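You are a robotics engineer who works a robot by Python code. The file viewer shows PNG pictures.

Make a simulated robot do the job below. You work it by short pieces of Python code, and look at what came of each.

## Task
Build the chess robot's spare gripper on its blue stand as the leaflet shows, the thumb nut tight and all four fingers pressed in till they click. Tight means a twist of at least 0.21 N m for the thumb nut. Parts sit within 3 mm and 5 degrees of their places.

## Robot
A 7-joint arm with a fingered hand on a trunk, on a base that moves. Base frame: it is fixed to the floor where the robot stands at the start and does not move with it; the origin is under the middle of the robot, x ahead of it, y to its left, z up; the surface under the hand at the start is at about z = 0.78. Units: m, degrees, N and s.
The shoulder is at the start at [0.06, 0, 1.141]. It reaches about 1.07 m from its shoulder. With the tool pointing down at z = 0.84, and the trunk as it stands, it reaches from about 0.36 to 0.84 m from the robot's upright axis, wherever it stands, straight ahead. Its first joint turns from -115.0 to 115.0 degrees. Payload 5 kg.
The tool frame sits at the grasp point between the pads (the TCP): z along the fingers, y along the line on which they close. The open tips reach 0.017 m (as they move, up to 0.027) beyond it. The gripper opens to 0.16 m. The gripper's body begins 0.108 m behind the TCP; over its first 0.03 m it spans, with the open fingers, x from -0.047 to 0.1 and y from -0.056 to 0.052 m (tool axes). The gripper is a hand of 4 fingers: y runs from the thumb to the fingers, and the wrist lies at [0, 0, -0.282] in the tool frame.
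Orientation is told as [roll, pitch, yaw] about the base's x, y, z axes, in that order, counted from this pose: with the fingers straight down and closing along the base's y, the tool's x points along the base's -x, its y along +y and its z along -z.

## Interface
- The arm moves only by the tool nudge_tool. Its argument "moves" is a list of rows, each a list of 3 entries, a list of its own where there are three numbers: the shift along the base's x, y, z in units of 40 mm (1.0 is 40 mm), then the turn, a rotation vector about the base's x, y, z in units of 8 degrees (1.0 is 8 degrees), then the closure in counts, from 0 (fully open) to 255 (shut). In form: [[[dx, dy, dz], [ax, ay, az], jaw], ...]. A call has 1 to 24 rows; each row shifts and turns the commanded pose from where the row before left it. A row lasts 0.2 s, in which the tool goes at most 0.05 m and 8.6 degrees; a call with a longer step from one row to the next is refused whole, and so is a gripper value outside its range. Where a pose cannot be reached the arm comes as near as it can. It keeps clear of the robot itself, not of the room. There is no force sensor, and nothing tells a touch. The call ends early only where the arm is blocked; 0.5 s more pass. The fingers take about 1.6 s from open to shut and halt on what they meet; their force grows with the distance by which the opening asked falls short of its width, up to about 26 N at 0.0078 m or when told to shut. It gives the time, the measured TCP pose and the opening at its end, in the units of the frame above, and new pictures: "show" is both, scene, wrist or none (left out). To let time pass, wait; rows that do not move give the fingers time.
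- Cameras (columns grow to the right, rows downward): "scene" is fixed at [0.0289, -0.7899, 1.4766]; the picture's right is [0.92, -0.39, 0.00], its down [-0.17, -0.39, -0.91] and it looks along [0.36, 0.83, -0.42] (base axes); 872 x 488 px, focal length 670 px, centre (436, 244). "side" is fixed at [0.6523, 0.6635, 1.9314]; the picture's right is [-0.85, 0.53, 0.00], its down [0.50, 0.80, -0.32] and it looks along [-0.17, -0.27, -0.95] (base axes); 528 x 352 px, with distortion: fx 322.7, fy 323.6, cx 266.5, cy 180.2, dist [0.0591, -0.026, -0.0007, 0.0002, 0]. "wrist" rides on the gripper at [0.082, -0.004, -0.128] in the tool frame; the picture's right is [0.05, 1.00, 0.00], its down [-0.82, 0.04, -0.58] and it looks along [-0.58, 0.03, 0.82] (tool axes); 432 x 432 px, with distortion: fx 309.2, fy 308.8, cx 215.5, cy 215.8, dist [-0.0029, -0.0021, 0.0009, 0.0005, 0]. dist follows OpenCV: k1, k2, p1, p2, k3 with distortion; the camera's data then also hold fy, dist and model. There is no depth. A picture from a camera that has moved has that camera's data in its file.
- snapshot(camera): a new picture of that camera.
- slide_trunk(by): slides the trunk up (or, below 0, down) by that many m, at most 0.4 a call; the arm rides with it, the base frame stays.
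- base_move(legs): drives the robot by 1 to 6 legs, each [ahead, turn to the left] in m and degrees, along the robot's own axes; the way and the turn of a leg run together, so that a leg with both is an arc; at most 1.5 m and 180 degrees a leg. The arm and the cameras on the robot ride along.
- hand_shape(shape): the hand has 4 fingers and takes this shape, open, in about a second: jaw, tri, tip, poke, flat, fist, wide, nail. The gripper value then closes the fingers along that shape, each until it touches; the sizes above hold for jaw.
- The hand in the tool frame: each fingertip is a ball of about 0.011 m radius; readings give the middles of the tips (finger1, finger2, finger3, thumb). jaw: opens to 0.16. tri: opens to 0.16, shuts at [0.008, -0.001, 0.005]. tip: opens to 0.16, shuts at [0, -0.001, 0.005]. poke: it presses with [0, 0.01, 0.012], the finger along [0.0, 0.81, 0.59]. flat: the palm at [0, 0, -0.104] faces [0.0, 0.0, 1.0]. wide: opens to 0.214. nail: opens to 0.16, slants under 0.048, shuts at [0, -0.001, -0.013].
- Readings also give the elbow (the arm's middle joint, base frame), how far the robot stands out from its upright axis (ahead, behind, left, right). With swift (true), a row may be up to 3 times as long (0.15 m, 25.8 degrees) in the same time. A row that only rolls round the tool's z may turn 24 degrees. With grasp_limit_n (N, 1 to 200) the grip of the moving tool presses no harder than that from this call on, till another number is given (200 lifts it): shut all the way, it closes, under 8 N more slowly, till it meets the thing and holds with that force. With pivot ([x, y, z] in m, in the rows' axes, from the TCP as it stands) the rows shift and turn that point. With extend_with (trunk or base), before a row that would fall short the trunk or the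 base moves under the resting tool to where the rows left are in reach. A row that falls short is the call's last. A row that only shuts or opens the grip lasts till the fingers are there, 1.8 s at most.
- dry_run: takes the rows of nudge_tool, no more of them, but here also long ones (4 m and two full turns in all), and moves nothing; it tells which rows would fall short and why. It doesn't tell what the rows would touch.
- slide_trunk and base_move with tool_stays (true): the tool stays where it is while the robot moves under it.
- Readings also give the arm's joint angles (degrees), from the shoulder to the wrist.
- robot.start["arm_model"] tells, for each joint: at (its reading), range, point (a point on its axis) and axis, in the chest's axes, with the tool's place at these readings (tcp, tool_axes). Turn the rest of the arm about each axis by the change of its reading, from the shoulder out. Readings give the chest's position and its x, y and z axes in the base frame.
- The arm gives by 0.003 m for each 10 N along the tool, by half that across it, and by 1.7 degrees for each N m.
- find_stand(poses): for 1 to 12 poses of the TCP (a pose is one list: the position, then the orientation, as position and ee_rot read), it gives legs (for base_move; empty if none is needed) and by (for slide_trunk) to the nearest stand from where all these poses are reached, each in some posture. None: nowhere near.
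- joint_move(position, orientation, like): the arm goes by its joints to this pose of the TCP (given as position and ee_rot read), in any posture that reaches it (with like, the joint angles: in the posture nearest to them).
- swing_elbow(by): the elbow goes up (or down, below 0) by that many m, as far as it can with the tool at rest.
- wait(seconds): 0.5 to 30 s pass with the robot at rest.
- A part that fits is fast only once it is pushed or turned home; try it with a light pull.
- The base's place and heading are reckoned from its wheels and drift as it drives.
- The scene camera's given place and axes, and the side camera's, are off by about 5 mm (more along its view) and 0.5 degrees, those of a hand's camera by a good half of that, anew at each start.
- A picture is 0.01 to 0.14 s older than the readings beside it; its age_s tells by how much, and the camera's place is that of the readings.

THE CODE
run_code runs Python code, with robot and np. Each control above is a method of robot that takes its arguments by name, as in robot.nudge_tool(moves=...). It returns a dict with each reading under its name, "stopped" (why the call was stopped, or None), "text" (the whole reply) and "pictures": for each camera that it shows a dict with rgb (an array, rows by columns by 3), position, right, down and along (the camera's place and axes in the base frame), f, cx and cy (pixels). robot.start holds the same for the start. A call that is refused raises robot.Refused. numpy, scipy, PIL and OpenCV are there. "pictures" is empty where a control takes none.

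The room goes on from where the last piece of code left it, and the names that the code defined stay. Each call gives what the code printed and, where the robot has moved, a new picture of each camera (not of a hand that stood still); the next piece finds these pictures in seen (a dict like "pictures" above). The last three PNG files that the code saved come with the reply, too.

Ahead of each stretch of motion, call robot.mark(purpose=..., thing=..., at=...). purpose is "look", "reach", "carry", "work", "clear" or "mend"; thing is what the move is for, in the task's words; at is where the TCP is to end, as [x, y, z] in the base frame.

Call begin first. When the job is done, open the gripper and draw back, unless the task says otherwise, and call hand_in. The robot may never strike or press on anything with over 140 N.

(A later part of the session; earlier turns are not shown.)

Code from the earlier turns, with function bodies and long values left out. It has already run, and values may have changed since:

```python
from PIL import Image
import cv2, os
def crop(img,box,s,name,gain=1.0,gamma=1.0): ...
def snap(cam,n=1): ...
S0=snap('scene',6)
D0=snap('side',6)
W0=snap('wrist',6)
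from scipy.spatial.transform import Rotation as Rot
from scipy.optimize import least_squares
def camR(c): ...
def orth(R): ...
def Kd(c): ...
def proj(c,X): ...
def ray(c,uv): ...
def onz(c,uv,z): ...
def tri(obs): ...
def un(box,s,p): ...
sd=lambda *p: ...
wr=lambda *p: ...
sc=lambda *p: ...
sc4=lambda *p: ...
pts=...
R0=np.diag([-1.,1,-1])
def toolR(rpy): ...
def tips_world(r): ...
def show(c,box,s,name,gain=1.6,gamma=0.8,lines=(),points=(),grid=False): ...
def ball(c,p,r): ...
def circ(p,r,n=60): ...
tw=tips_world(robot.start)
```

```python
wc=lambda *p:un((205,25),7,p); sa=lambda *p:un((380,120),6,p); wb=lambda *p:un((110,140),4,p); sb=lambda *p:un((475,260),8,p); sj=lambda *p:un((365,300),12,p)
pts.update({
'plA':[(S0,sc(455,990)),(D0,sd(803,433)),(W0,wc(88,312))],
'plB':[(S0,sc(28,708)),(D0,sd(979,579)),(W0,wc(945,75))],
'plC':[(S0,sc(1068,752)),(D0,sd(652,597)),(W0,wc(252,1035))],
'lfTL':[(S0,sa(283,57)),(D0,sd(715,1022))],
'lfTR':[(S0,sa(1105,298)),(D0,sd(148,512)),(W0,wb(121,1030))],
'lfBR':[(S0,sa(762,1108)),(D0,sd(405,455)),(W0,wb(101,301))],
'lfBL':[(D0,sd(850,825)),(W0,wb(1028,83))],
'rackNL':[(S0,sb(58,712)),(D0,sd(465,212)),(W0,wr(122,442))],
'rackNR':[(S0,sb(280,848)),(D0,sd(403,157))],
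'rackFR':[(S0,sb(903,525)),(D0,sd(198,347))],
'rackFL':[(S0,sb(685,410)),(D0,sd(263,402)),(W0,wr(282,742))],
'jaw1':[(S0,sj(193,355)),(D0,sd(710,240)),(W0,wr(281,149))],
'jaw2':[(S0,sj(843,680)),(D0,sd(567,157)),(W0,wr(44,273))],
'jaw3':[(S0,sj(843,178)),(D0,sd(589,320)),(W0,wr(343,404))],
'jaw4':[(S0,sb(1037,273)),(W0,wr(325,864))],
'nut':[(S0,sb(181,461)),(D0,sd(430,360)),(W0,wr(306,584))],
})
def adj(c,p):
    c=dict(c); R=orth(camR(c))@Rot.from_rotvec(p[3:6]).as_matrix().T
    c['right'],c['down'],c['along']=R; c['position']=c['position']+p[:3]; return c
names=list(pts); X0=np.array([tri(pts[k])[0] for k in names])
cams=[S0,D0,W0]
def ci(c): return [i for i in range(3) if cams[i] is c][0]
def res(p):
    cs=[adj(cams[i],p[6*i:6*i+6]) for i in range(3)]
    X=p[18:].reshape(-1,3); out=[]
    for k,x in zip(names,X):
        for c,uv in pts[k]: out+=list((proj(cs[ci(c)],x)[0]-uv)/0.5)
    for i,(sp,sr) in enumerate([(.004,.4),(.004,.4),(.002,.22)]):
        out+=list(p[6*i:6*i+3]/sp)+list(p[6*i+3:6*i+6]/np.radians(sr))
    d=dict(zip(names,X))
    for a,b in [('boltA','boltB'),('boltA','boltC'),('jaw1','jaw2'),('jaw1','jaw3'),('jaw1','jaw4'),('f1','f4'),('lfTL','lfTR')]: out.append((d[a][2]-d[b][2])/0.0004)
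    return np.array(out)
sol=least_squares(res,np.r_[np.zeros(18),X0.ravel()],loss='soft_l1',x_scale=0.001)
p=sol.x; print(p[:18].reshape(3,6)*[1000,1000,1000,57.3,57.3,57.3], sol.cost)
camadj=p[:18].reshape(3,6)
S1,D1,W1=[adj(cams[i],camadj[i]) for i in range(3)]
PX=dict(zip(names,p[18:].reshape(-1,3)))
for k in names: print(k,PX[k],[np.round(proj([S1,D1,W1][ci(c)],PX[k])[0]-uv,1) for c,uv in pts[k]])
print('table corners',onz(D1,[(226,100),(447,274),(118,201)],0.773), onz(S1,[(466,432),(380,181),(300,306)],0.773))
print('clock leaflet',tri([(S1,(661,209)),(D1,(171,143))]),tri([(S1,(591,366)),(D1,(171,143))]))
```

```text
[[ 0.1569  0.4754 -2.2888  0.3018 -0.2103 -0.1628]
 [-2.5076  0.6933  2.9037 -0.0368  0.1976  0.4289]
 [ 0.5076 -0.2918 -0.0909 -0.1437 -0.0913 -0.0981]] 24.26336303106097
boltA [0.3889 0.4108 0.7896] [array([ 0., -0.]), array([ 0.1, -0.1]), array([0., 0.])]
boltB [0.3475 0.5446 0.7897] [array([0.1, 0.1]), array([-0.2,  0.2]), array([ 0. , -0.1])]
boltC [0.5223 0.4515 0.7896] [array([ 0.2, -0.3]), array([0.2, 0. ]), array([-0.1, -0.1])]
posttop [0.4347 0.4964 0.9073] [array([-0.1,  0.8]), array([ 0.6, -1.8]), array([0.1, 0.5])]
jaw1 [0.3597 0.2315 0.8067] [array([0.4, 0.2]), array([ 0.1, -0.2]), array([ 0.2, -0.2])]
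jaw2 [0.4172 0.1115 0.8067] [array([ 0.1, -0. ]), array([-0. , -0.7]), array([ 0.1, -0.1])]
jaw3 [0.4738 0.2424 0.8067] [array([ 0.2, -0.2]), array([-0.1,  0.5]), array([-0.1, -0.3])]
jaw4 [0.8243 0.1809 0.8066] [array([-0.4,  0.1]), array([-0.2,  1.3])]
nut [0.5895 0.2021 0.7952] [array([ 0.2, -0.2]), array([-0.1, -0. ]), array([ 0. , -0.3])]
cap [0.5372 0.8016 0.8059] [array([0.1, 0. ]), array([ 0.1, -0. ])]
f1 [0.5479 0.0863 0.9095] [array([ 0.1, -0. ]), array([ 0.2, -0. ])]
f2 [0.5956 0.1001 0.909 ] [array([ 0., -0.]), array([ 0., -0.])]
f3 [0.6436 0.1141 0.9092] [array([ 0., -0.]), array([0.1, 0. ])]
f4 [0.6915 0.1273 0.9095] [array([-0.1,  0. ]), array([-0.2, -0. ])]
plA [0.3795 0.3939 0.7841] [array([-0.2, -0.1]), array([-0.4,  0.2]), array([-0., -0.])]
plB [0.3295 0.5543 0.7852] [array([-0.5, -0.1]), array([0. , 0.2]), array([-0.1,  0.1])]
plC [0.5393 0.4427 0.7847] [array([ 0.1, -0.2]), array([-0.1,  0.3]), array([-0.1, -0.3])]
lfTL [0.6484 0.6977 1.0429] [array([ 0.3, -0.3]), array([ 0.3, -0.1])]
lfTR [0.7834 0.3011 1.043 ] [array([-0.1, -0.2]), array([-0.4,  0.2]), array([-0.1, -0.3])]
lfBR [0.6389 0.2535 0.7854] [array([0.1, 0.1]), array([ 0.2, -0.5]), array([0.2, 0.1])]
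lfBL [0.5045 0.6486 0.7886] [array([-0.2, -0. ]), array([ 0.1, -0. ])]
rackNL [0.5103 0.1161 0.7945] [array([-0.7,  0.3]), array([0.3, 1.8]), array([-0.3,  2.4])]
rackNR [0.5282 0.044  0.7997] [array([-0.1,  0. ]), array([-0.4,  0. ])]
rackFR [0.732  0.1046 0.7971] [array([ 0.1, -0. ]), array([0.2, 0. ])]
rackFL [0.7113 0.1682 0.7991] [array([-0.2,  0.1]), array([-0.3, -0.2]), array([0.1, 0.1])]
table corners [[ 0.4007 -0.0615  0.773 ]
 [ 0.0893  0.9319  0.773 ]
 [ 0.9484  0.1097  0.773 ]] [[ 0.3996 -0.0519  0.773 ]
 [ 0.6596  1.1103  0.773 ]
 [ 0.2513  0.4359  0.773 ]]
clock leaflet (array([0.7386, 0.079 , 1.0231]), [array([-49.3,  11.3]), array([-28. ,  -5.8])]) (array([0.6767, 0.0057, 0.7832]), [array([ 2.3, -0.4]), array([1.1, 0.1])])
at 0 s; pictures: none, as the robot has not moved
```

```python
from scipy.spatial import ConvexHull
def Rz(a): return Rot.from_euler('z',a,degrees=True).as_matrix()
def boxpts(x0,x1,y0,y1,z0,z1): return np.array([[x,y,z] for x in (x0,x1) for y in (y0,y1) for z in (z0,z1)])
def boxlines(B):
    E=[(0,1),(2,3),(4,5),(6,7),(0,2),(1,3),(4,6),(5,7),(0,4),(1,5),(2,6),(3,7)]
    return [B[list(e)] for e in E]
def sdhull(uv,G):
    h=ConvexHull(uv); return (G@h.equations[:,:2].T+h.equations[:,2]).max(1)
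# jaw frame: origin under the hole at the bottom, +x along the foot
JD=dict(lt=0.018,wt=0.016,ht=0.027,lf=0.033,wf=0.016,hf=0.009)
def jawboxes(pos,R,d):
    a=boxpts(-d['lt']/2,d['lt']/2,-d['wt']/2,d['wt']/2,0,d['ht'])
    b=boxpts(-d['lt']/2,d['lf'],-d['wf']/2,d['wf']/2,0,d['hf'])
    return [a@R.T+pos,b@R.T+pos]
def jawlines(pos,R,d=None):
    d=d or JD
    L=[]
    for B in jawboxes(pos,R,d): L+=boxlines(B)
    L.append(circ([0,0,d['ht']],0.003)@R.T+pos)
    return L
def redness(c):
    im=c['rgb'].astype(np.float32)
    return im
def redalpha(c,uv0,rad):
    im=c['rgb'].astype(np.float32); H,W=im.shape[:2]
    x0,x1=int(max(uv0[0]-rad,0)),int(min(uv0[0]+rad,W)); y0,y1=int(max(uv0[1]-rad,0)),int(min(uv0[1]+rad,H))
    p=im[y0:y1,x0:x1]
    G=np.stack(np.meshgrid(np.arange(x0,x1),np.arange(y0,y1)),-1).reshape(-1,2).astype(float)
    q=((p[...,0]-p[...,1])/(p[...,0]+p[...,1]+8)).ravel()
    return G,q
for k in ['jaw1','jaw2','jaw3','jaw4']:
    for c in (S1,W1):
        G,q=redalpha(c,proj(c,PX[k])[0],25); print(k,np.percentile(q,[5,50,90,97,99.5]))
Z0=0.780
J={'jaw1':[*PX['jaw1'][:2],-70],'jaw2':[*PX['jaw2'][:2],150],'jaw3':[*PX['jaw3'][:2],60],'jaw4':[*PX['jaw4'][:2],-65]}
data=[]
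for k in J:
    for c,rad in ((S1,22),(W1,32),(D1,12)):
        if k=='jaw4' and c is S1: continue
        G,q=redalpha(c,proj(c,PX[k]-[0,0,.01])[0],rad)
        data.append((k,c,G,np.clip((q+0.05)/0.4,0,1)))
def res(p):
    d=dict(zip(JD,p[12:18])); out=[]
    for k,c,G,a in data:
        i=list(J).index(k); x=p[3*i:3*i+3]
        s=np.min([sdhull(proj(c,B),G) for B in jawboxes(np.array([x[0],x[1],Z0]),Rz(x[2]),d)],0)
        j=[S1 is c,W1 is c,D1 is c].index(True)
        out.append(1/(1+np.exp(np.clip((s+p[18+j])/0.4,-30,30)))-a)
    out.append(p[18:21]*5)
    return np.concatenate(out)
p0=np.r_[np.ravel(list(J.values())),list(JD.values()),0,0,0]
sol=least_squares(res,p0,x_scale=np.r_[[.001,.001,2]*4,[.001]*6,.3,.3,.3],diff_step=None)
print(sol.x[:12].reshape(4,3),dict(zip(JD,sol.x[12:18].round(4))),sol.x[18:])
for i,k in enumerate(J): J[k]=sol.x[3*i:3*i+3]
JD=dict(zip(JD,sol.x[12:18]))
L=[]
for k in J: L+=jawlines(np.array([*J[k][:2],Z0]),Rz(J[k][2]))
show(S1,(365,300,455,380),12,'a.png',lines=L)
show(W1,(0,25,155,305),4,'b.png',lines=L)
```

```text
jaw1 [-0.1391 -0.1106  0.4407  0.7031  0.8178]
jaw1 [-0.1488 -0.1164  0.6075  0.661   0.7375]
jaw2 [-0.129  -0.1091  0.5435  0.6755  0.7864]
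jaw2 [-0.1504 -0.1173  0.6447  0.6898  0.7533]
jaw3 [-0.1485 -0.135  -0.1075  0.5546  0.7037]
jaw3 [-0.1647 -0.1383  0.4714  0.5807  0.6402]
jaw4 [-0.3103 -0.1607 -0.0383  0.581   0.682 ]
jaw4 [-0.2333 -0.1346  0.0349  0.5435  0.6263]
[[  0.3594   0.2314 -70.5359]
 [  0.4169   0.1117 143.7109]
 [  0.4735   0.2422  61.0891]
 [  0.8235   0.1787 -58.6756]] {'lt': np.float64(0.019), 'wt': np.float64(0.0163), 'ht': np.float64(0.0268), 'lf': np.float64(0.0355), 'wf': np.float64(0.0161), 'hf': np.float64(0.0079)} [ 0.0087 -0.0617  0.0676]
at 0 s; pictures: a.png, b.png
```

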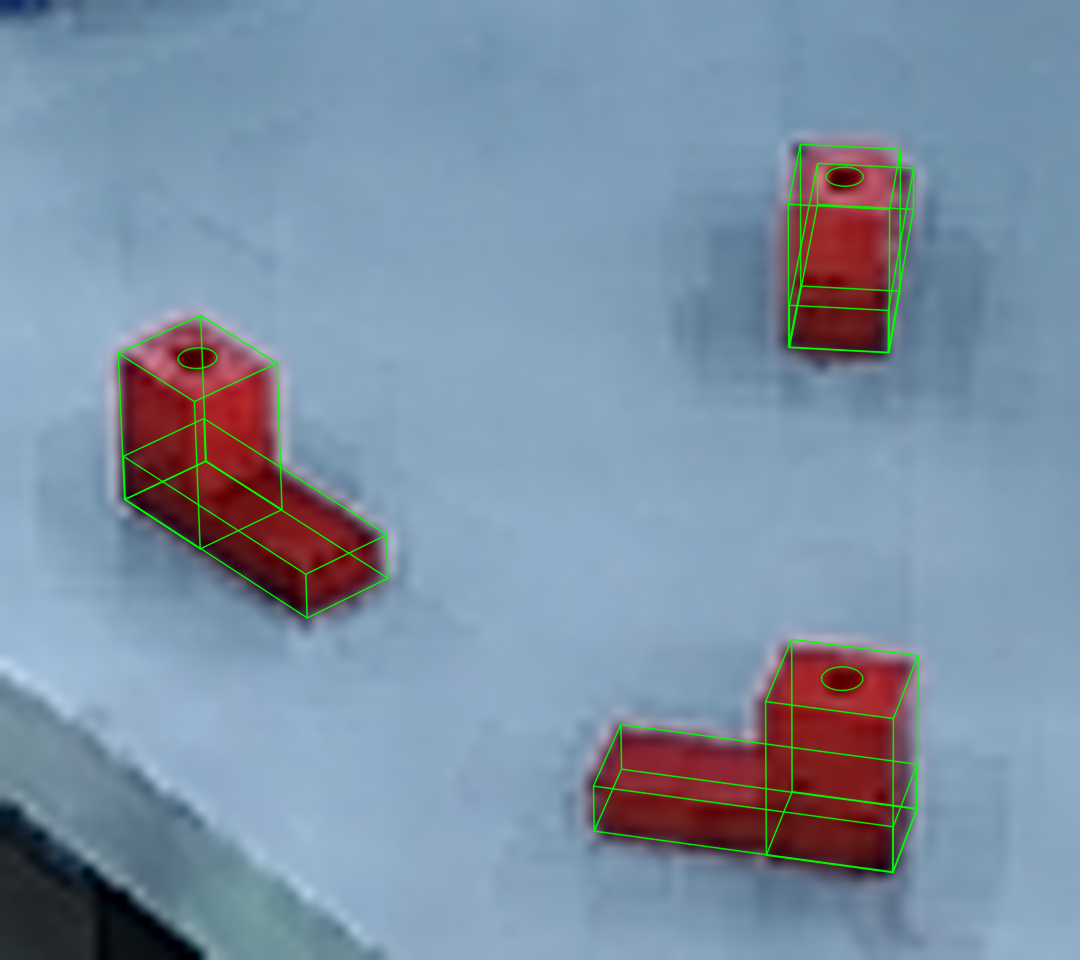

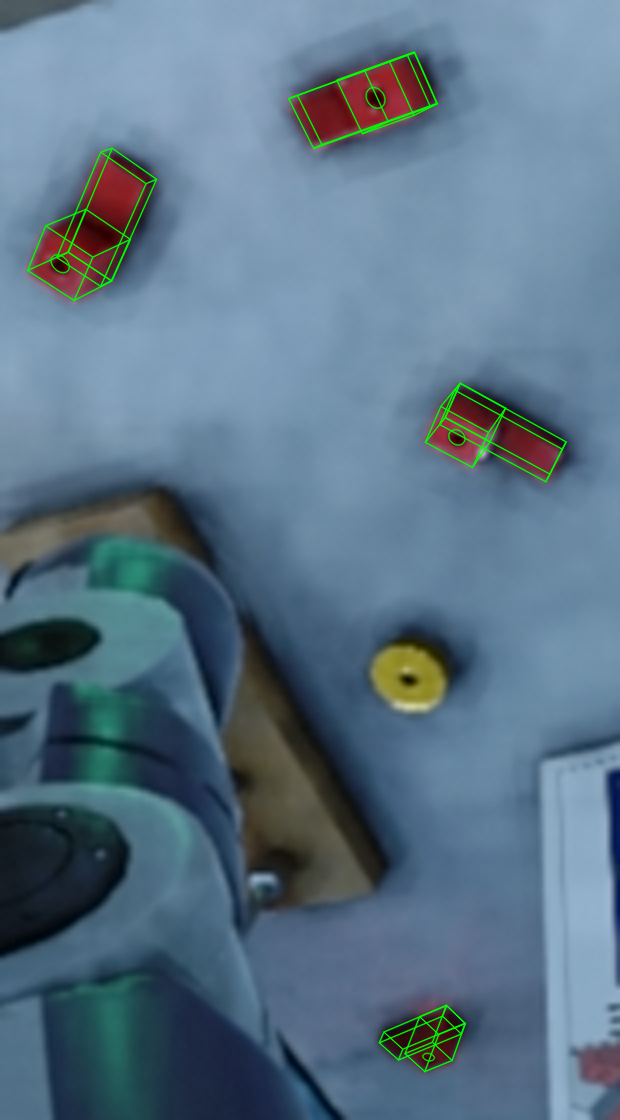

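```python
print('block near corner',tri([(S1,sc(524,416)),(W1,wc(567,713))]))
print('block left',tri([(S1,sc(455,385)),(W1,wc(697,683))]))
print('block right',tri([(S1,sc(603,385)),(W1,wc(582,832))]))
C=np.array([PX['boltB']+PX['boltC']])[0]/2; print('centre',C, np.degrees(np.arctan2(*(PX['boltC']-PX['boltA'])[1::-1])),np.degrees(np.arctan2(*(PX['boltB']-PX['boltA'])[1::-1])))
SD=dict(cx=C[0],cy=C[1],a=17.1,zd=0.853,zw=0.862,rb=0.012,wi=0.0088,wo=0.0138,ri=0.0585,ro=0.0635,rd=0.069,zp=0.905)
def standlines(S):
    c=np.array([S['cx'],S['cy'],0]); L=[]
    for k in range(4):
        R=Rz(S['a']+90*k)
        L.append(np.array([[S['rb'],-S['wi'],S['zw']],[S['ri'],-S['wi'],S['zw']],[S['ri'],S['wi'],S['zw']],[S['rb'],S['wi'],S['zw']]])@R.T+c)
        L.append((np.array([[S['wo'],-S['wo'],S['zw']],[S['ro'],-S['wo'],S['zw']],[S['ro'],S['wo'],S['zw']],[S['wo'],S['wo'],S['zw']]])@R.T+c,(255,160,0)))
        L.append((np.array([[S['wo'],-S['wo'],S['zd']],[S['ro'],-S['wo'],S['zd']],[S['ro'],S['wo'],S['zd']],[S['wo'],S['wo'],S['zd']]])@R.T+c,(255,0,255)))
        L.append(np.array([[S['rb'],-S['rb'],S['zw']],[S['rb'],S['rb'],S['zw']]])@R.T+c)
    L.append(circ(c+[0,0,S['zd']],S['rd']))
    L.append(circ(c+[0,0,S['zp']],0.003)); L.append(circ(c+[0,0,S['zw']],0.003))
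    return L
show(S1,(335,210,410,275),14,'a.png',lines=standlines(SD))
show(W1,(235,65,355,185),9,'b.png',lines=standlines(SD))
```

```text
block near corner (array([0.4282, 0.4845, 0.869 ]), [array([-0.2,  0.1]), array([-0.1,  0.3])])
block left (array([0.4207, 0.5073, 0.8686]), [array([ 0.2, -0.1]), array([ 0.1, -0.4])])
block right (array([0.4496, 0.4913, 0.8701]), [array([ 0.2, -0.1]), array([ 0.1, -0.4])])
centre [0.4349 0.498  0.7896] 16.9443294883878 107.18215135020655
at 0 s; pictures: a.png, b.png
```

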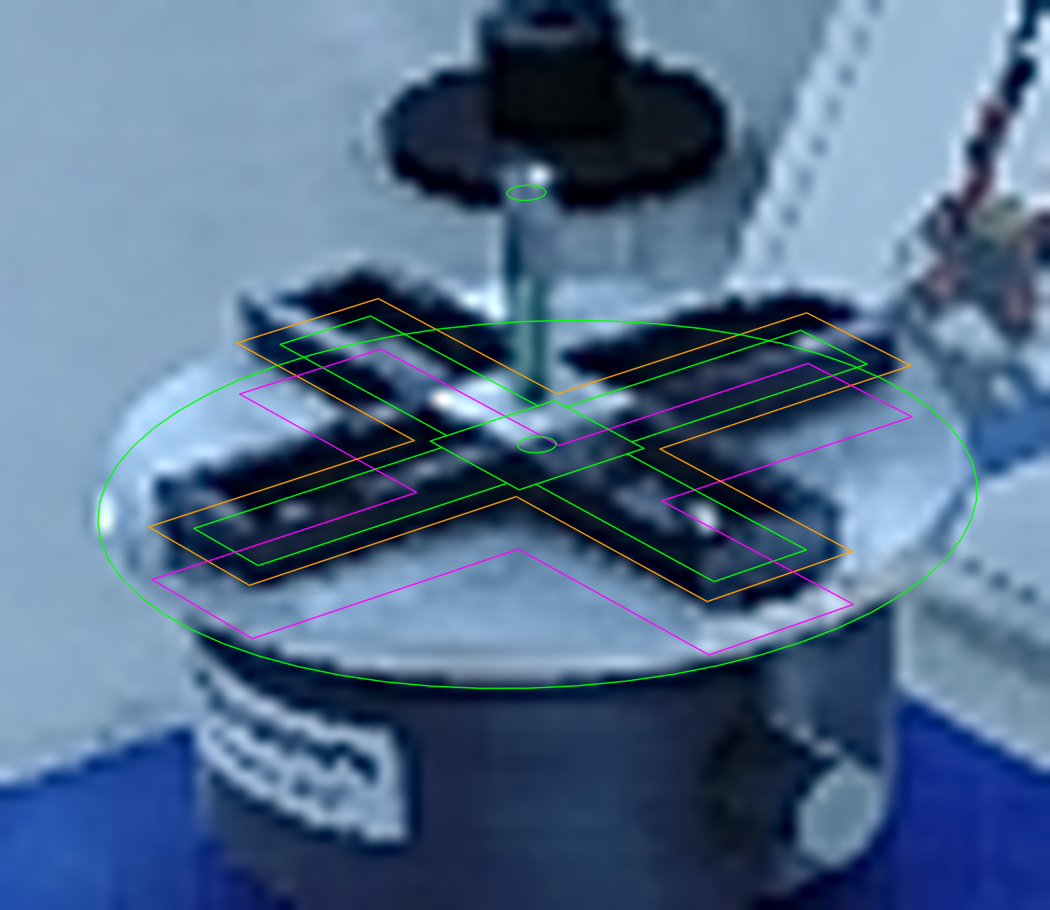

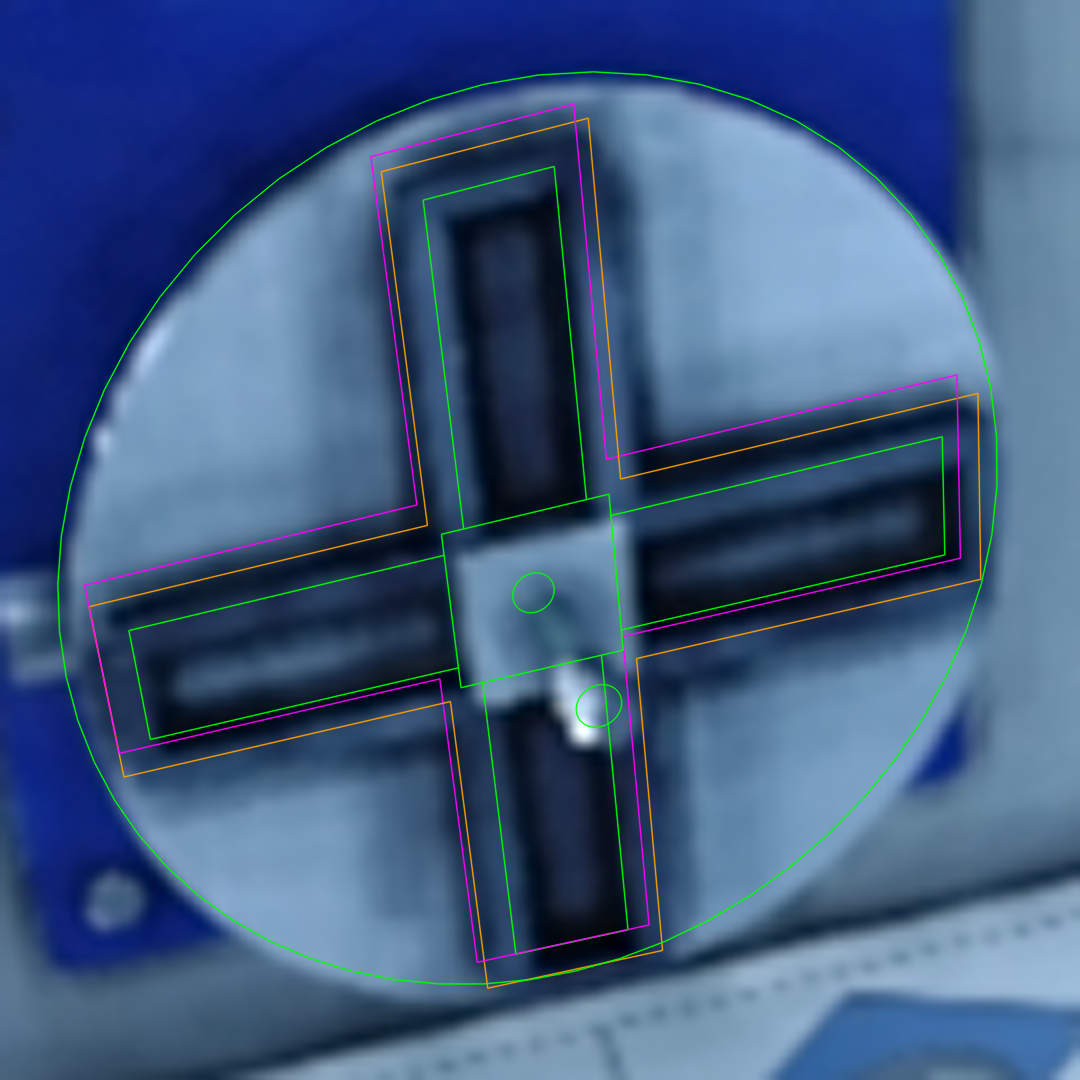

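```python
SD.update(zw=0.869,zd=0.860,zp=0.908,wi=0.0078,ri=0.057,ro=0.062,wo=0.013,rd=0.068)
from scipy.spatial.transform import Slerp
CMD=dict(p=np.array([0.3764,0.3939,1.1334]),R=toolR([0,0,0]),jaw=0)
def cnt(w): return float(np.clip(255*(1-w/0.16),0,255))
def TR(yaw,tilt=0): return Rz(yaw)@Rot.from_euler('y',tilt,degrees=True).as_matrix()@R0
def rpy(R): return Rot.from_matrix(R@R0.T).as_euler('xyz',degrees=True)
def longrow(p0,Ra,p1,Rb,j=0): return [list((np.array(p1)-p0)/0.04),list(np.degrees(Rot.from_matrix(Rb@Ra.T).as_rotvec())/8),j]
def dry(poses,start=None):
    p,R=start or (CMD['p'],CMD['R']); rows=[]
    for q,Q in poses: rows.append(longrow(p,R,q,Q)); p,R=np.array(q),Q
    r=robot.dry_run(moves=rows); print(r['text']); return r
r=dry([([.3594,.2314,.81],TR(-70.5)),([.3594,.2314,.95],TR(-70.5)),([.421,.543,.89],TR(-73))])
r=dry([([.8235,.1787,1.0],TR(-58)),([.8235,.1787,.80],TR(-58))])
r=dry([([.537,.8016,1.0],TR(50)),([.537,.8016,.80],TR(50))])
r=dry([([.417,.1117,1.0],TR(-36)),([.417,.1117,.80],TR(-36))])
r=robot.find_stand(poses=[[.537,.8016,.80,0,0,50],[.435,.498,.95,0,0,50],[.59,.2,.80,0,0,0],[.69,.127,.9,0,0,0],[.548,.086,.9,0,0,0]]); print(r['text'])
r=robot.find_stand(poses=[[.537,.8016,.80,0,0,50],[.8235,.1787,.80,0,0,-58],[.3594,.2314,.81,0,0,-70],[.417,.1117,.80,0,0,-36]]); print(r['text'])
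```

```text
every row is in reach
fingertips at the last pose, as now bent (base frame): [[0.498, 0.598, 0.883], [0.507, 0.569, 0.883], [0.516, 0.541, 0.883], [0.333, 0.516, 0.886]]
would fall short: row 1, 2 (row 1: the arm is stretched; short by 0.018 m and 2.0 degrees; another posture of the arm reaches the last pose; with extend_with the robot looks for a place from which the rows are in reach)
fingertips at the last pose, as now bent (base frame): [[0.884, 0.252, 0.793], [0.9, 0.227, 0.793], [0.916, 0.201, 0.793], [0.746, 0.13, 0.796]]
would fall short: row 1, 2 (row 1: the arm is stretched; short by 0.183 m and 20.0 degrees; no clear posture reaches the last pose from here; with extend_with the robot looks for a place from which the rows are in reach)
fingertips at the last pose, as now bent (base frame): [[0.449, 0.837, 0.793], [0.468, 0.86, 0.793], [0.487, 0.883, 0.793], [0.608, 0.743, 0.796]]
every row is in reach
fingertips at the last pose, as now bent (base frame): [[0.446, 0.202, 0.793], [0.47, 0.185, 0.793], [0.494, 0.167, 0.793], [0.363, 0.037, 0.796]]
legs: [[0.0, 63.4], [0.3354, 0.0], [0.0, -63.4]]
by: 0.0
legs: [[0.0, 59.0], [0.4373, 0.0], [0.0, -44.0]]
by: 0.2
at 0 s; pictures: scene, wrist, side
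```

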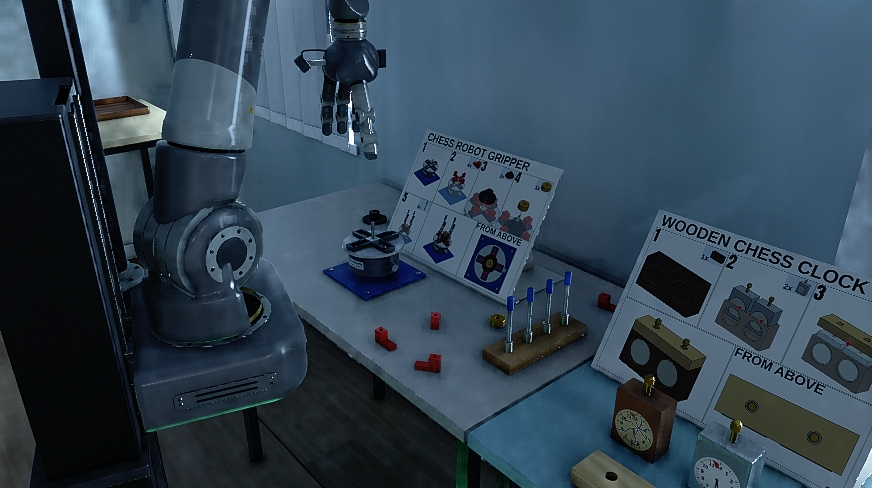

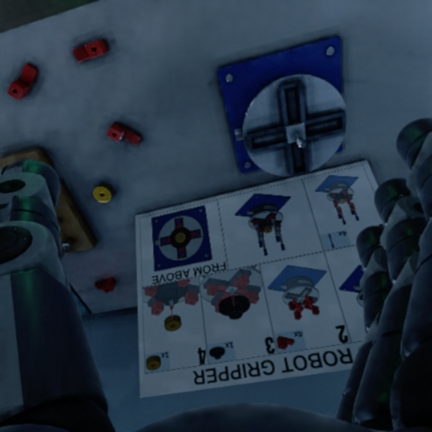

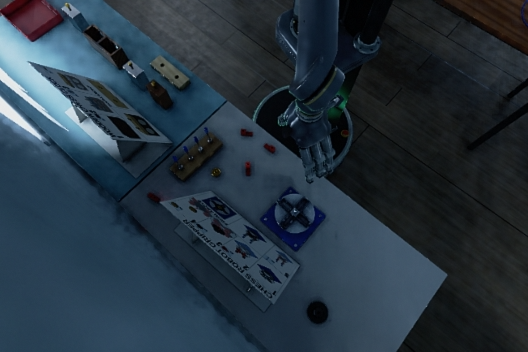

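```python
CMD.update(yaw=0.0,tilt=0.0)
LOG=[]
def plan(wps,v=0.04,w=7.5,blend=0.05,acc=0.014,vend=0.004):
    """wps: dicts with p, yaw, tilt, jaw (missing = unchanged). returns list of states per row"""
    S=[np.r_[CMD['p'],CMD['yaw'],CMD['tilt'],CMD['jaw']]]
    for q in wps:
        s=S[-1].copy()
        if 'p' in q: s[:3]=q['p']
        if 'dp' in q: s[:3]+=q['dp']
        for i,k in ((3,'yaw'),(4,'tilt'),(5,'jaw')):
            if k in q: s[i]=q[k]
        S.append(s)
    def dist(a,b): return max(np.linalg.norm(b[:3]-a[:3]),np.hypot(b[3]-a[3],b[4]-a[4])*v/w,1e-7)
    P=[S[0]]
    for i in range(1,len(S)-1):
        d0,d1=dist(S[i-1],S[i]),dist(S[i],S[i+1])
        b=wps[i-1].get('blend',blend)
        a=S[i]+(S[i-1]-S[i])*min(b/d0,0.5); c=S[i]+(S[i+1]-S[i])*min(b/d1,0.5)
        for t in np.linspace(0,1,15): P.append((1-t)**2*a+2*t*(1-t)*S[i]+t*t*c)
    P.append(S[-1]); P=np.array(P)
    s=np.r_[0,np.cumsum([dist(P[i],P[i+1]) for i in range(len(P)-1)])]; Lg=s[-1]
    u=np.linspace(0,Lg,400)
    vel=np.minimum(v,np.minimum(np.sqrt(vend**2+2*acc*u),np.sqrt(vend**2+2*acc*(Lg-u))))
    t=np.r_[0,np.cumsum(np.diff(u)/(0.5*(vel[1:]+vel[:-1])))]
    n=max(1,int(np.ceil(t[-1])))
    si=np.interp(np.linspace(0,t[-1],n+1)[1:],t,u)
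    return np.stack([np.interp(si,s,P[:,k]) for k in range(6)],1)
def torows(ST):
    p,R=CMD['p'],TR(CMD['yaw'],CMD['tilt']); rows=[]
    for s in ST:
        Q=TR(s[3],s[4]); r=longrow(p,R,s[:3],Q,int(round(s[5])))
        rows.append([[float(x) for x in r[0]],[float(x) for x in r[1]],r[2]]); p,R=s[:3],Q
    return rows
def report(r):
    e=np.array(r['position'])-CMD['p']
    er=np.degrees(Rot.from_matrix(toolR(r['ee_rot'])@TR(CMD['yaw'],CMD['tilt']).T).as_rotvec())
    print('t',r['clock'],'pos',r['position'],'rot',r['ee_rot'],'err mm',(e*1000).round(1),'deg',er.round(2),'w',r['width'],'stopped',r['stopped'])
    print('   tips',r['fingertips'],'joints',r['joint angles'],'chest',r['chest position'])
def run(ST,**kw):
    global LAST
    ST=np.array(ST,float)
    for i in range(0,len(ST),24):
        part=ST[i:i+24]
        r=robot.nudge_tool(moves=torows(part),**kw)
        s=part[-1]; CMD.update(p=s[:3].copy(),yaw=s[3],tilt=s[4],jaw=s[5]); CMD['R']=TR(s[3],s[4])
        LAST=r; LOG.append((dict(CMD),r))
        report(r)
        if r['stopped']: print(r['text']); break
    return r
def go(wps,kw={},**k):
    ST=plan(wps,**k); print(len(ST),'rows'); return run(ST,**kw)
def state(): return np.r_[CMD['p'],CMD['yaw'],CMD['tilt'],CMD['jaw']]
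def grip(j,**kw):
    s=state(); s[5]=j; return run([s],**kw)
VIEWS=[]
def look(n=4,cam='wrist'):
    c=snap(cam,n); c['r']=LAST; c['cmd']=dict(CMD)
    if cam=='wrist': VIEWS.append(c)
    return c
W0['r']=robot.start; W0['cmd']=dict(CMD); VIEWS.append(W0)
tgt=np.array([*J['jaw1'][:2],0.862])
robot.mark(purpose='reach',thing='first red jaw',at=[float(x) for x in (*J['jaw1'][:2],0.806)])
r=robot.hand_shape(shape='tip'); print(r['text'])
r=go([dict(p=tgt+[0,0,0.05],yaw=-70.5,jaw=cnt(0.06)),dict(p=tgt,jaw=cnt(0.045))])
print(r['text'])
w=look()
```

```text
clock: 0.9
position: [0.3767, 0.394, 1.1325]
ee_rot: [-0.1, -0.1, 0.1]
width: 0.1603
shape: tip
fingertips: [[0.0307, 0.1234, -0.0141], [0.0003, 0.0893, 0.0068], [-0.0296, 0.1235, -0.0141], [-0.0005, -0.0927, 0.0047]]
joint angles: [-28.0, 13.7, 27.4, 97.3, -30.8, 83.7, -57.3]
elbow: [0.1621, 0.0723, 1.5096]
trunk travel left (down, up): [-0.75, 0.24]
robot x, y, heading: [0.0018, -0.0011, -0.0]
stands out: [0.441, 0.302, 0.532, 0.345]
chest position: [0.0009, 0.0006, 1.1412]
chest axes: [[1.0, 0.0, 0.0], [0.0, 1.0, -0.0002], [0.0, 0.0002, 1.0]]
13 rows
t 4.0 pos [0.3578, 0.2319, 0.8627] rot [0.1, 0.2, -70.3] err mm [-1.6  0.5  0.7] deg [ 0.22 -0.03  0.2 ] w 0.0474 stopped None
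   tips [[0.0293, 0.1209, -0.0123], [-0.0008, 0.0301, 0.006], [-0.0297, 0.1215, -0.0123], [-0.0005, -0.0373, 0.0037]] joints [-27.5, 22.1, 11.0, 133.9, -16.9, 28.4, 19.7] chest [0.0008, 0.0004, 1.1412]
clock: 4.0
position: [0.3578, 0.2319, 0.8627]
ee_rot: [0.1, 0.2, -70.3]
width: 0.0474
shape: tip
fingertips: [[0.0293, 0.1209, -0.0123], [-0.0008, 0.0301, 0.006], [-0.0297, 0.1215, -0.0123], [-0.0005, -0.0373, 0.0037]]
joint angles: [-27.5, 22.1, 11.0, 133.9, -16.9, 28.4, 19.7]
elbow: [0.2181, 0.0899, 1.4859]
joints allow a turn about the tool's z of: [260.0, -230.0]
trunk travel left (down, up): [-0.75, 0.24]
robot x, y, heading: [0.0018, -0.0011, -0.0]
stands out: [0.501, 0.302, 0.345, 0.345]
chest position: [0.0008, 0.0004, 1.1412]
chest axes: [[1.0, 0.0, 0.0001], [0.0, 1.0, 0.0], [-0.0001, 0.0, 1.0]]
at 4 s; pictures: scene, wrist, side
```

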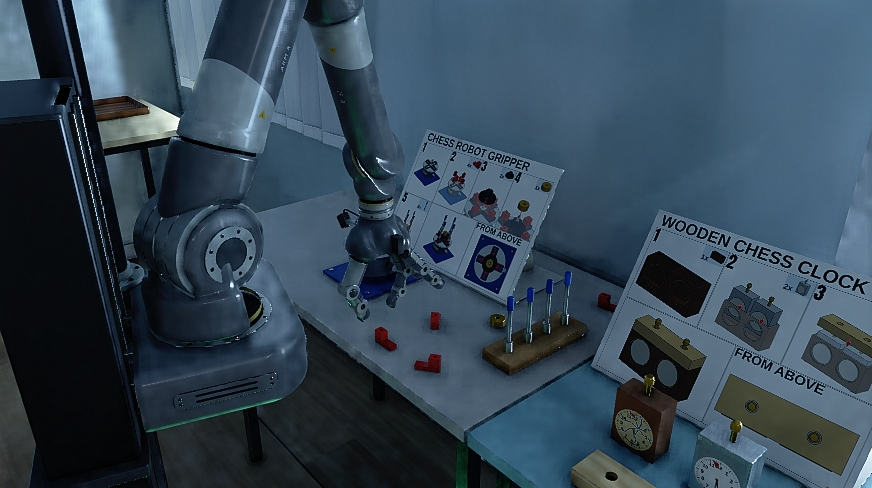

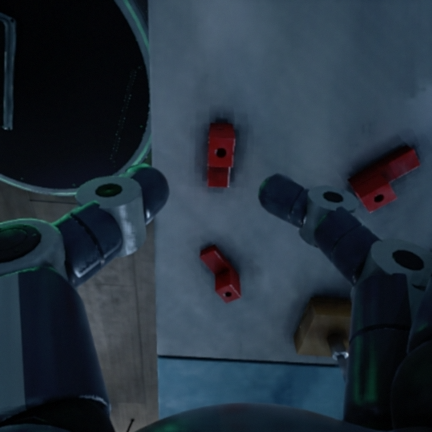

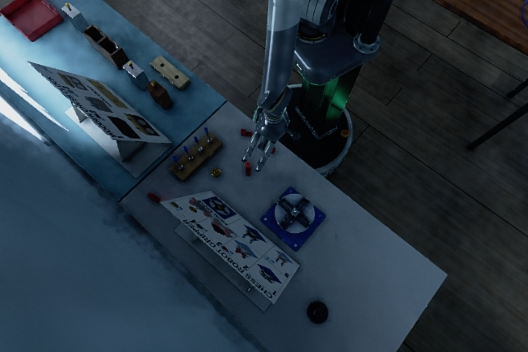

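```python
def adjw(c,p):
    """offset in the camera's own axes"""
    c=dict(c); R=orth(camR(c)); c['position']=np.array(c['position'])+R.T@p[:3]
    R=Rot.from_rotvec(p[3:6]).as_matrix().T@R
    c['right'],c['down'],c['along']=R; return c
Rw=orth(camR(W0)); HE=np.r_[Rw@camadj[2][:3],Rw@camadj[2][3:]]
print(np.abs(camR(adjw(W0,HE))-camR(W1)).max())
def alljaws():
    L=[]
    for k in J: L+=jawlines(np.array([*J[k][:2],Z0]),Rz(J[k][2]))
    return L
def scene(n=2): return adj(snap('scene',n),camadj[0])
def side(n=2): return adj(snap('side',n),camadj[1])
wa=adjw(w,HE); tw=tips_world(LAST)
show(wa,(120,100,432,320),4,'a.png',2.0,0.7,lines=alljaws()+[ball(wa,p,0.011) for p in tw])
s=scene()
show(s,(325,230,465,380),7,'b.png',2.0,0.7,lines=[ball(s,p,0.011) for p in tw])
show(w,(195,110,250,200),12,'c.png',2.0,0.7)
print(tw)
```

```text
1.1102230246251565e-16
[[0.4617 0.3002 0.8753]
 [0.3864 0.2413 0.8567]
 [0.4822 0.2448 0.8751]
 [0.3229 0.2189 0.8589]]
at 4 s; pictures: a.png, b.png, c.png
```

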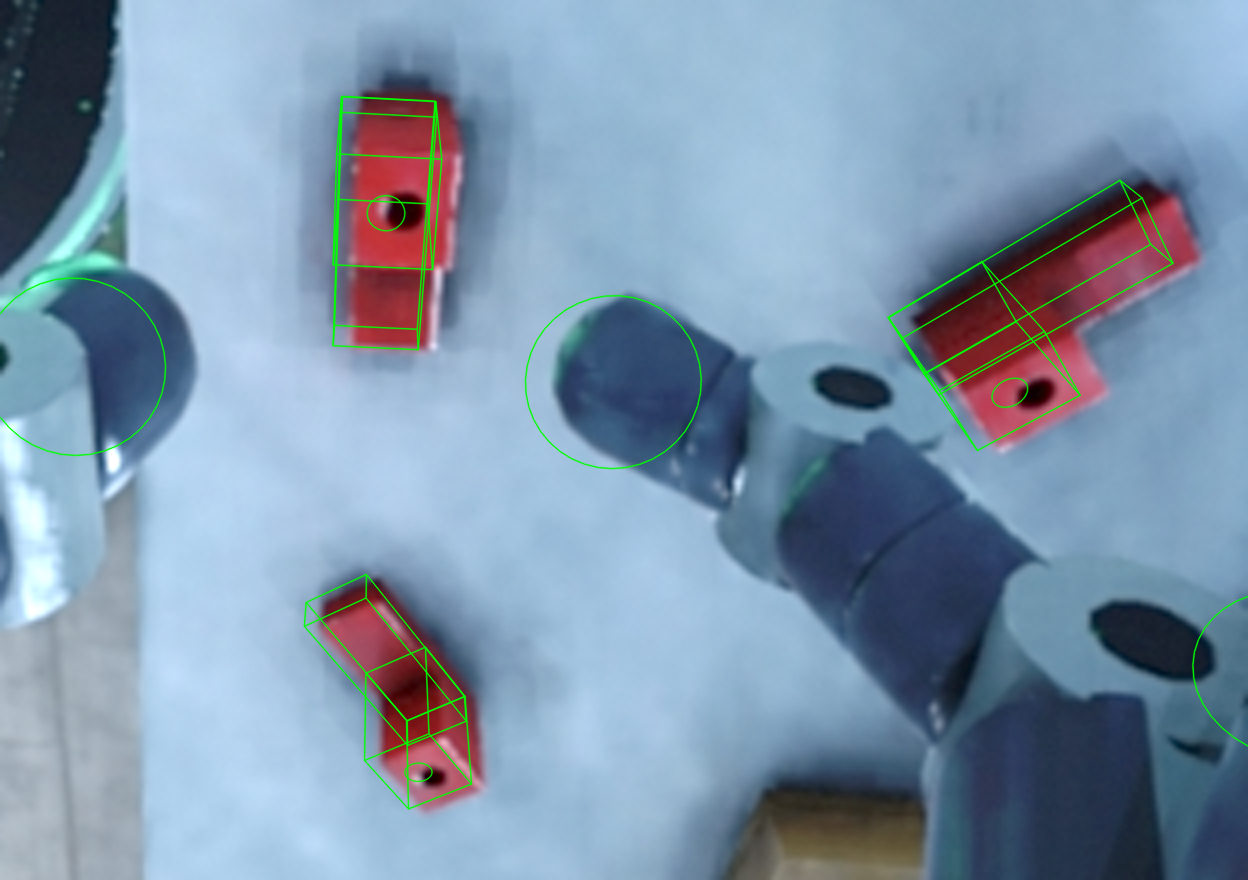

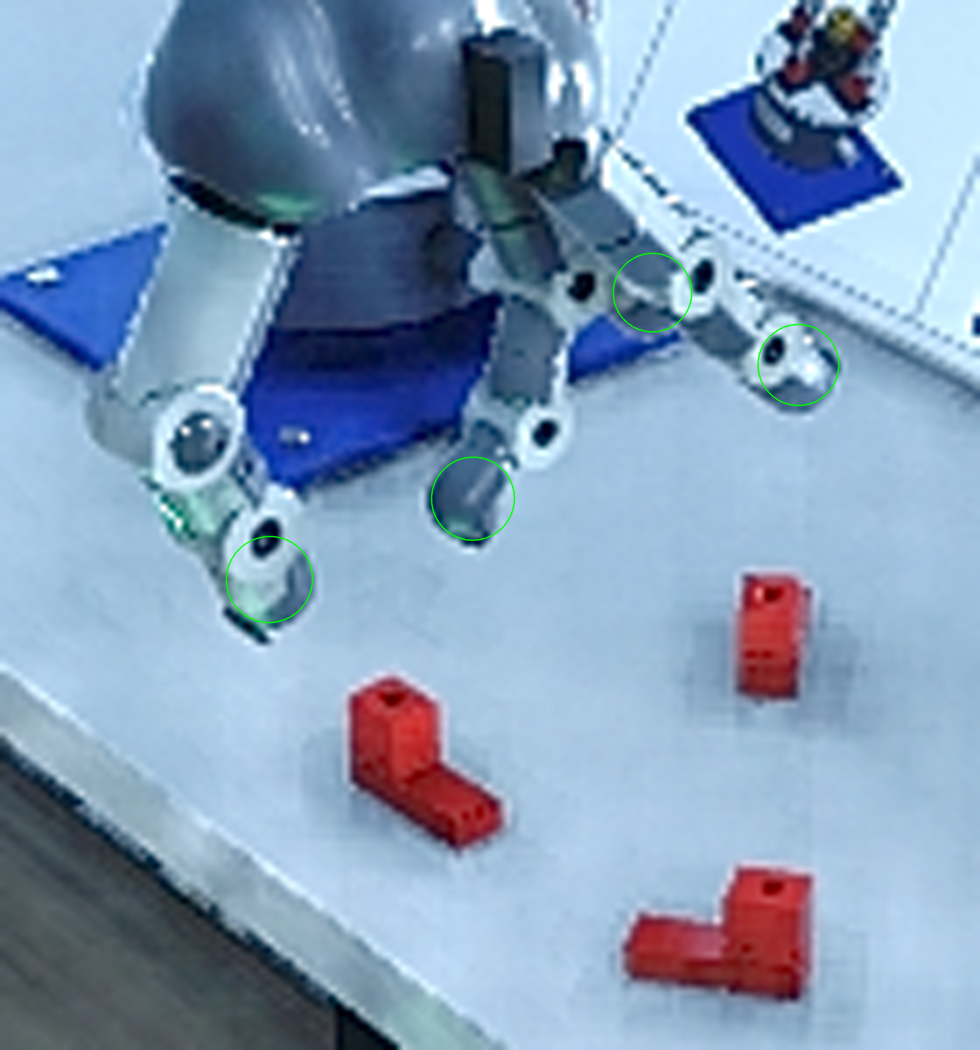

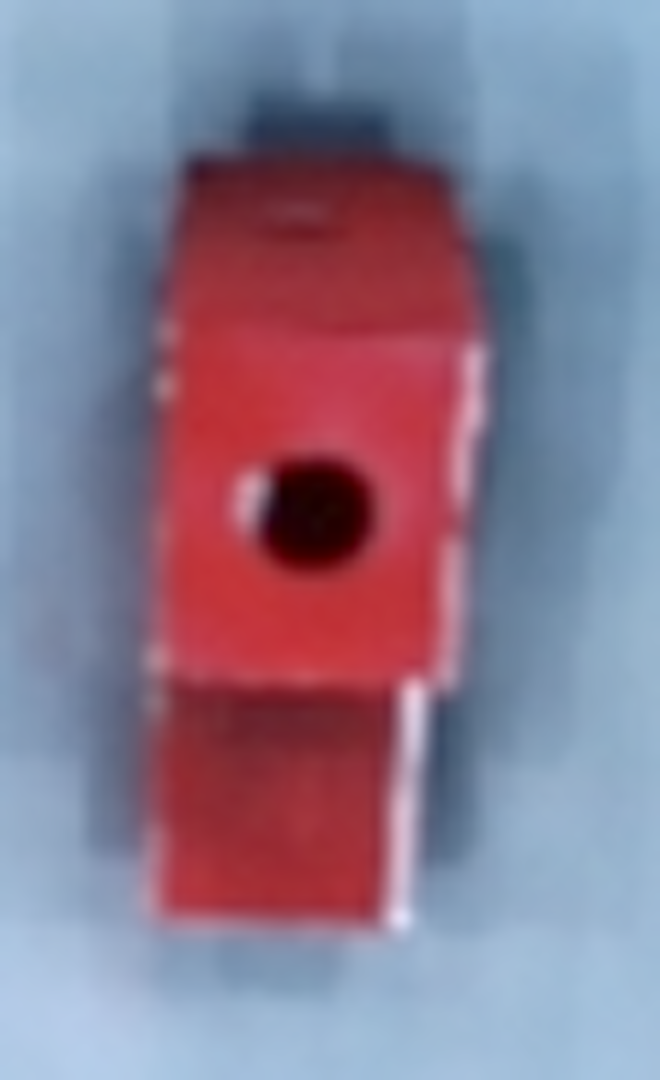

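```python
OBS=[]  # (name, cam key, uv, sigma); cam key 'S','D' or wrist view index
for k,v in pts.items():
    for c,uv in v:
        if k in ('rackNL','rackFL','posttop'): continue
        OBS.append((k,'S' if c is S0 else 'D' if c is D0 else 0,np.array(uv),0.5))
FIX=[] # (view key, world point by the readings, uv, sigma)
def darkhole(c,uv,rad=8):
    """centre of the dark hole in a red top"""
    im=c['rgb'][...,0].astype(float); x,y=int(round(uv[0])),int(round(uv[1]))
    for it in range(3):
        p=im[y-rad:y+rad+1,x-rad:x+rad+1]; g=np.mgrid[-rad:rad+1,-rad:rad+1]
        m=np.hypot(*g)<=rad; hi=np.median(p[m&(np.hypot(*g)>rad-2)]); lo=p[m].min()
        a=np.clip((hi-p)/(hi-lo)*2-0.5,0,1)*m
        u=np.array([x+(a*g[1]).sum()/a.sum(),y+(a*g[0]).sum()/a.sum()]); x,y=int(round(u[0])),int(round(u[1]))
    return u,np.sqrt(a.sum()/np.pi)
f=lambda *p:un((120,100),4,p)
for k,uv,rad in (('jaw1',f(404,211),8),('jaw2',f(432,776),5),('jaw3',f(1035,392),7)):
    u,rr=darkhole(w,uv,rad); print(k,u,uv,rr); OBS.append((k,1,u,0.4))
OBS.append(('rackNR',1,f(762,792),1.0)) if False else None
FIX+= [(1,tw[1],f(641,380),2.5),(1,tw[3],f(107,352),2.5)]
g=lambda *p:un((325,230),7,p)
FIX+= [('S',tw[1],g(473,502),1.0),('S',tw[2],g(798,368),1.0),('S',tw[3],g(268,584),1.5)]
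ZEQ=[('boltA','boltB'),('boltA','boltC'),('jaw1','jaw2'),('jaw1','jaw3'),('jaw1','jaw4'),('f1','f4'),('lfTL','lfTR')]
VN={}
def BA(verbose=True,sp=0.0006,sr=0.12):
    global HE,camadj,PX,VN
    names=sorted({o[0] for o in OBS}); vs=sorted({o[1] for o in OBS if not isinstance(o[1],str)})
    idx={k:i for i,k in enumerate(names)}
    by={}
    for o in OBS: by.setdefault(o[1],[]).append(o)
    arr={k:(np.array([idx[o[0]] for o in v]),np.array([o[2] for o in v]),np.array([o[3] for o in v])[:,None]) for k,v in by.items()}
    n0=18+6*len(vs)
    def cams(p):
        cs={'S':adj(S0,p[:6]),'D':adj(D0,p[6:12])}
        for i,v in enumerate(vs): cs[v]=adj(adjw(VIEWS[v],p[12:18]),p[18+6*i:24+6*i])
        return cs
    def res(p):
        cs=cams(p); X=p[n0:].reshape(-1,3); out=[]
        for k,(ii,uv,sg) in arr.items(): out.append(((proj(cs[k],X[ii])-uv)/sg).ravel())
        for k,x,uv,sg in FIX:
            c=cs[k] if isinstance(k,str) else adjw(VIEWS[k],p[12:18])
            out.append((proj(c,x)[0]-uv)/sg)
        for i,(a,b) in enumerate([(.004,.4),(.004,.4),(.003,.25)]+[(sp,sr)]*len(vs)):
            out+=[p[6*i:6*i+3]/a,p[6*i+3:6*i+6]/np.radians(b)]
        out.append([(X[idx[a],2]-X[idx[b],2])/0.0003 for a,b in ZEQ if a in idx and b in idx])
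        return np.concatenate(out)
    p0=np.r_[camadj[0],camadj[1],HE,np.concatenate([VN.get(v,np.zeros(6)) for v in vs]),np.concatenate([PX[k] for k in names])]
    sol=least_squares(res,p0,loss='soft_l1',f_scale=2,x_scale=0.001); p=sol.x
    camadj=np.array([p[:6],p[6:12],camadj[2]]); HE=p[12:18]; VN={v:p[18+6*i:24+6*i] for i,v in enumerate(vs)}
    PX.update(zip(names,p[n0:].reshape(-1,3)))
    u=[1000,1000,1000,57.3,57.3,57.3]
    cov=np.linalg.pinv(sol.jac.T@sol.jac)
    print('cost',round(sol.cost,1),'S',(p[:6]*u).round(2),'D',(p[6:12]*u).round(2)); print('HE',(HE*u).round(2),'+-',(np.sqrt(np.diag(cov))[12:18]*u).round(2))
    if verbose:
        cs=cams(p)
        for v in vs: print('view',v,(VN[v]*u).round(2))
        for k in names: print(k,PX[k],' '.join(f"{o[1]}:{np.round(proj(cs[o[1]],PX[k])[0]-o[2],1)}" for o in OBS if o[0]==k))
        print([(k,np.round(proj(cs[k] if isinstance(k,str) else adjw(VIEWS[k],HE),x)[0]-uv,1)) for k,x,uv,sg in FIX])
def cal(v):
    if v<0: v+=len(VIEWS)
    return adj(adjw(VIEWS[v],HE),VN.get(v,np.zeros(6)))
BA()
```

```text
jaw1 [220.784  152.4136] [220.625 152.375] 4.7856130425681185
jaw2 [227.8723 293.9541] [227.625 293.625] 2.600706748528862
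jaw3 [378.4471 197.9534] [378.375 197.625] 4.035034135133709
cost 15.5 S [ 0.54  2.88 -1.94  0.32 -0.14 -0.27] D [-1.51  0.14  1.39 -0.16  0.2   0.27]
HE [-3.16  1.07  1.24 -0.13 -0.17  0.13] +- [0.97 1.03 1.27 0.17 0.18 0.17]
view 0 [-0.37  0.3   0.1   0.04 -0.01 -0.01]
view 1 [ 0.16 -0.34 -0.18 -0.01  0.   -0.02]
boltA [0.3897 0.4092 0.792 ] S:[0. 0.] D:[ 0.1 -0.1] 0:[0. 0.]
boltB [0.3488 0.5425 0.792 ] S:[0.2 0.2] D:[-0.2  0.1] 0:[ 0.1 -0.1]
boltC [0.5227 0.4493 0.792 ] S:[ 0.2 -0.3] D:[ 0.3 -0.1] 0:[-0.1 -0. ]
cap [0.5385 0.7986 0.8082] S:[0.2 0. ] D:[ 0.2 -0. ]
f1 [0.5476 0.0851 0.9114] S:[0.1 0. ] D:[0.2 0. ]
f2 [0.5952 0.0987 0.9109] S:[-0.  0.] D:[-0.  0.]
f3 [0.643  0.1126 0.9111] S:[ 0. -0.] D:[0.1 0. ]
f4 [0.6907 0.1256 0.9114] S:[-0.1 -0. ] D:[-0.2 -0. ]
jaw1 [0.3599 0.2311 0.8087] S:[0.2 0.3] D:[ 0.2 -0.1] 0:[ 0.4 -0.5] 1:[0.1 0.1]
jaw2 [0.4174 0.1111 0.8087] S:[ 0. -0.] D:[-0.  -0.5] 0:[-0.1  0.1] 1:[ 0.  -0.1]
jaw3 [0.4742 0.2416 0.8087] S:[ 0.2 -0.2] D:[-0.   0.7] 0:[ 0.1 -0.1] 1:[-0.1  0. ]
jaw4 [0.8227 0.1791 0.8086] S:[-0.7  0.1] 0:[-0.4  1.3]
lfBL [0.5058 0.6461 0.7905] D:[-0.2 -0. ] 0:[ 0.1 -0. ]
lfBR [0.6387 0.252  0.7873] S:[0.  0.2] D:[ 0.2 -0.4] 0:[0.2 0.2]
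lfTL [0.6495 0.6952 1.044 ] S:[ 0.3 -0.1] D:[ 0.3 -0.1]
lfTR [0.7827 0.2986 1.044 ] S:[-0.2  0. ] D:[-0.3  0. ] 0:[ 0.  -0.1]
nut [0.5892 0.2009 0.7971] S:[ 0.1 -0.1] D:[-0.   0.1] 0:[-0.  -0.2]
plA [0.3803 0.3924 0.7866] S:[-0.1 -0.1] D:[-0.4  0.2] 0:[-0. -0.]
plB [0.331  0.5521 0.7877] S:[-0.3 -0. ] D:[-0.   0.1] 0:[-0.1  0.1]
plC [0.5397 0.4406 0.787 ] S:[ 0.2 -0.2] D:[-0.   0.2] 0:[-0.1 -0.3]
rackFR [0.731  0.1028 0.7994] S:[ 0.1 -0. ] D:[0.2 0. ]
rackNR [0.5277 0.0428 0.8021] S:[-0.2  0. ] D:[-0.4  0. ]
[(1, array([-1.5, -1.4])), (1, array([-2.7,  2. ])), ('S', array([-0.5,  0.3])), ('S', array([-0.4,  0.2])), ('S', array([-0.3,  0.2]))]
at 4 s; pictures: none, as the robot has not moved
```

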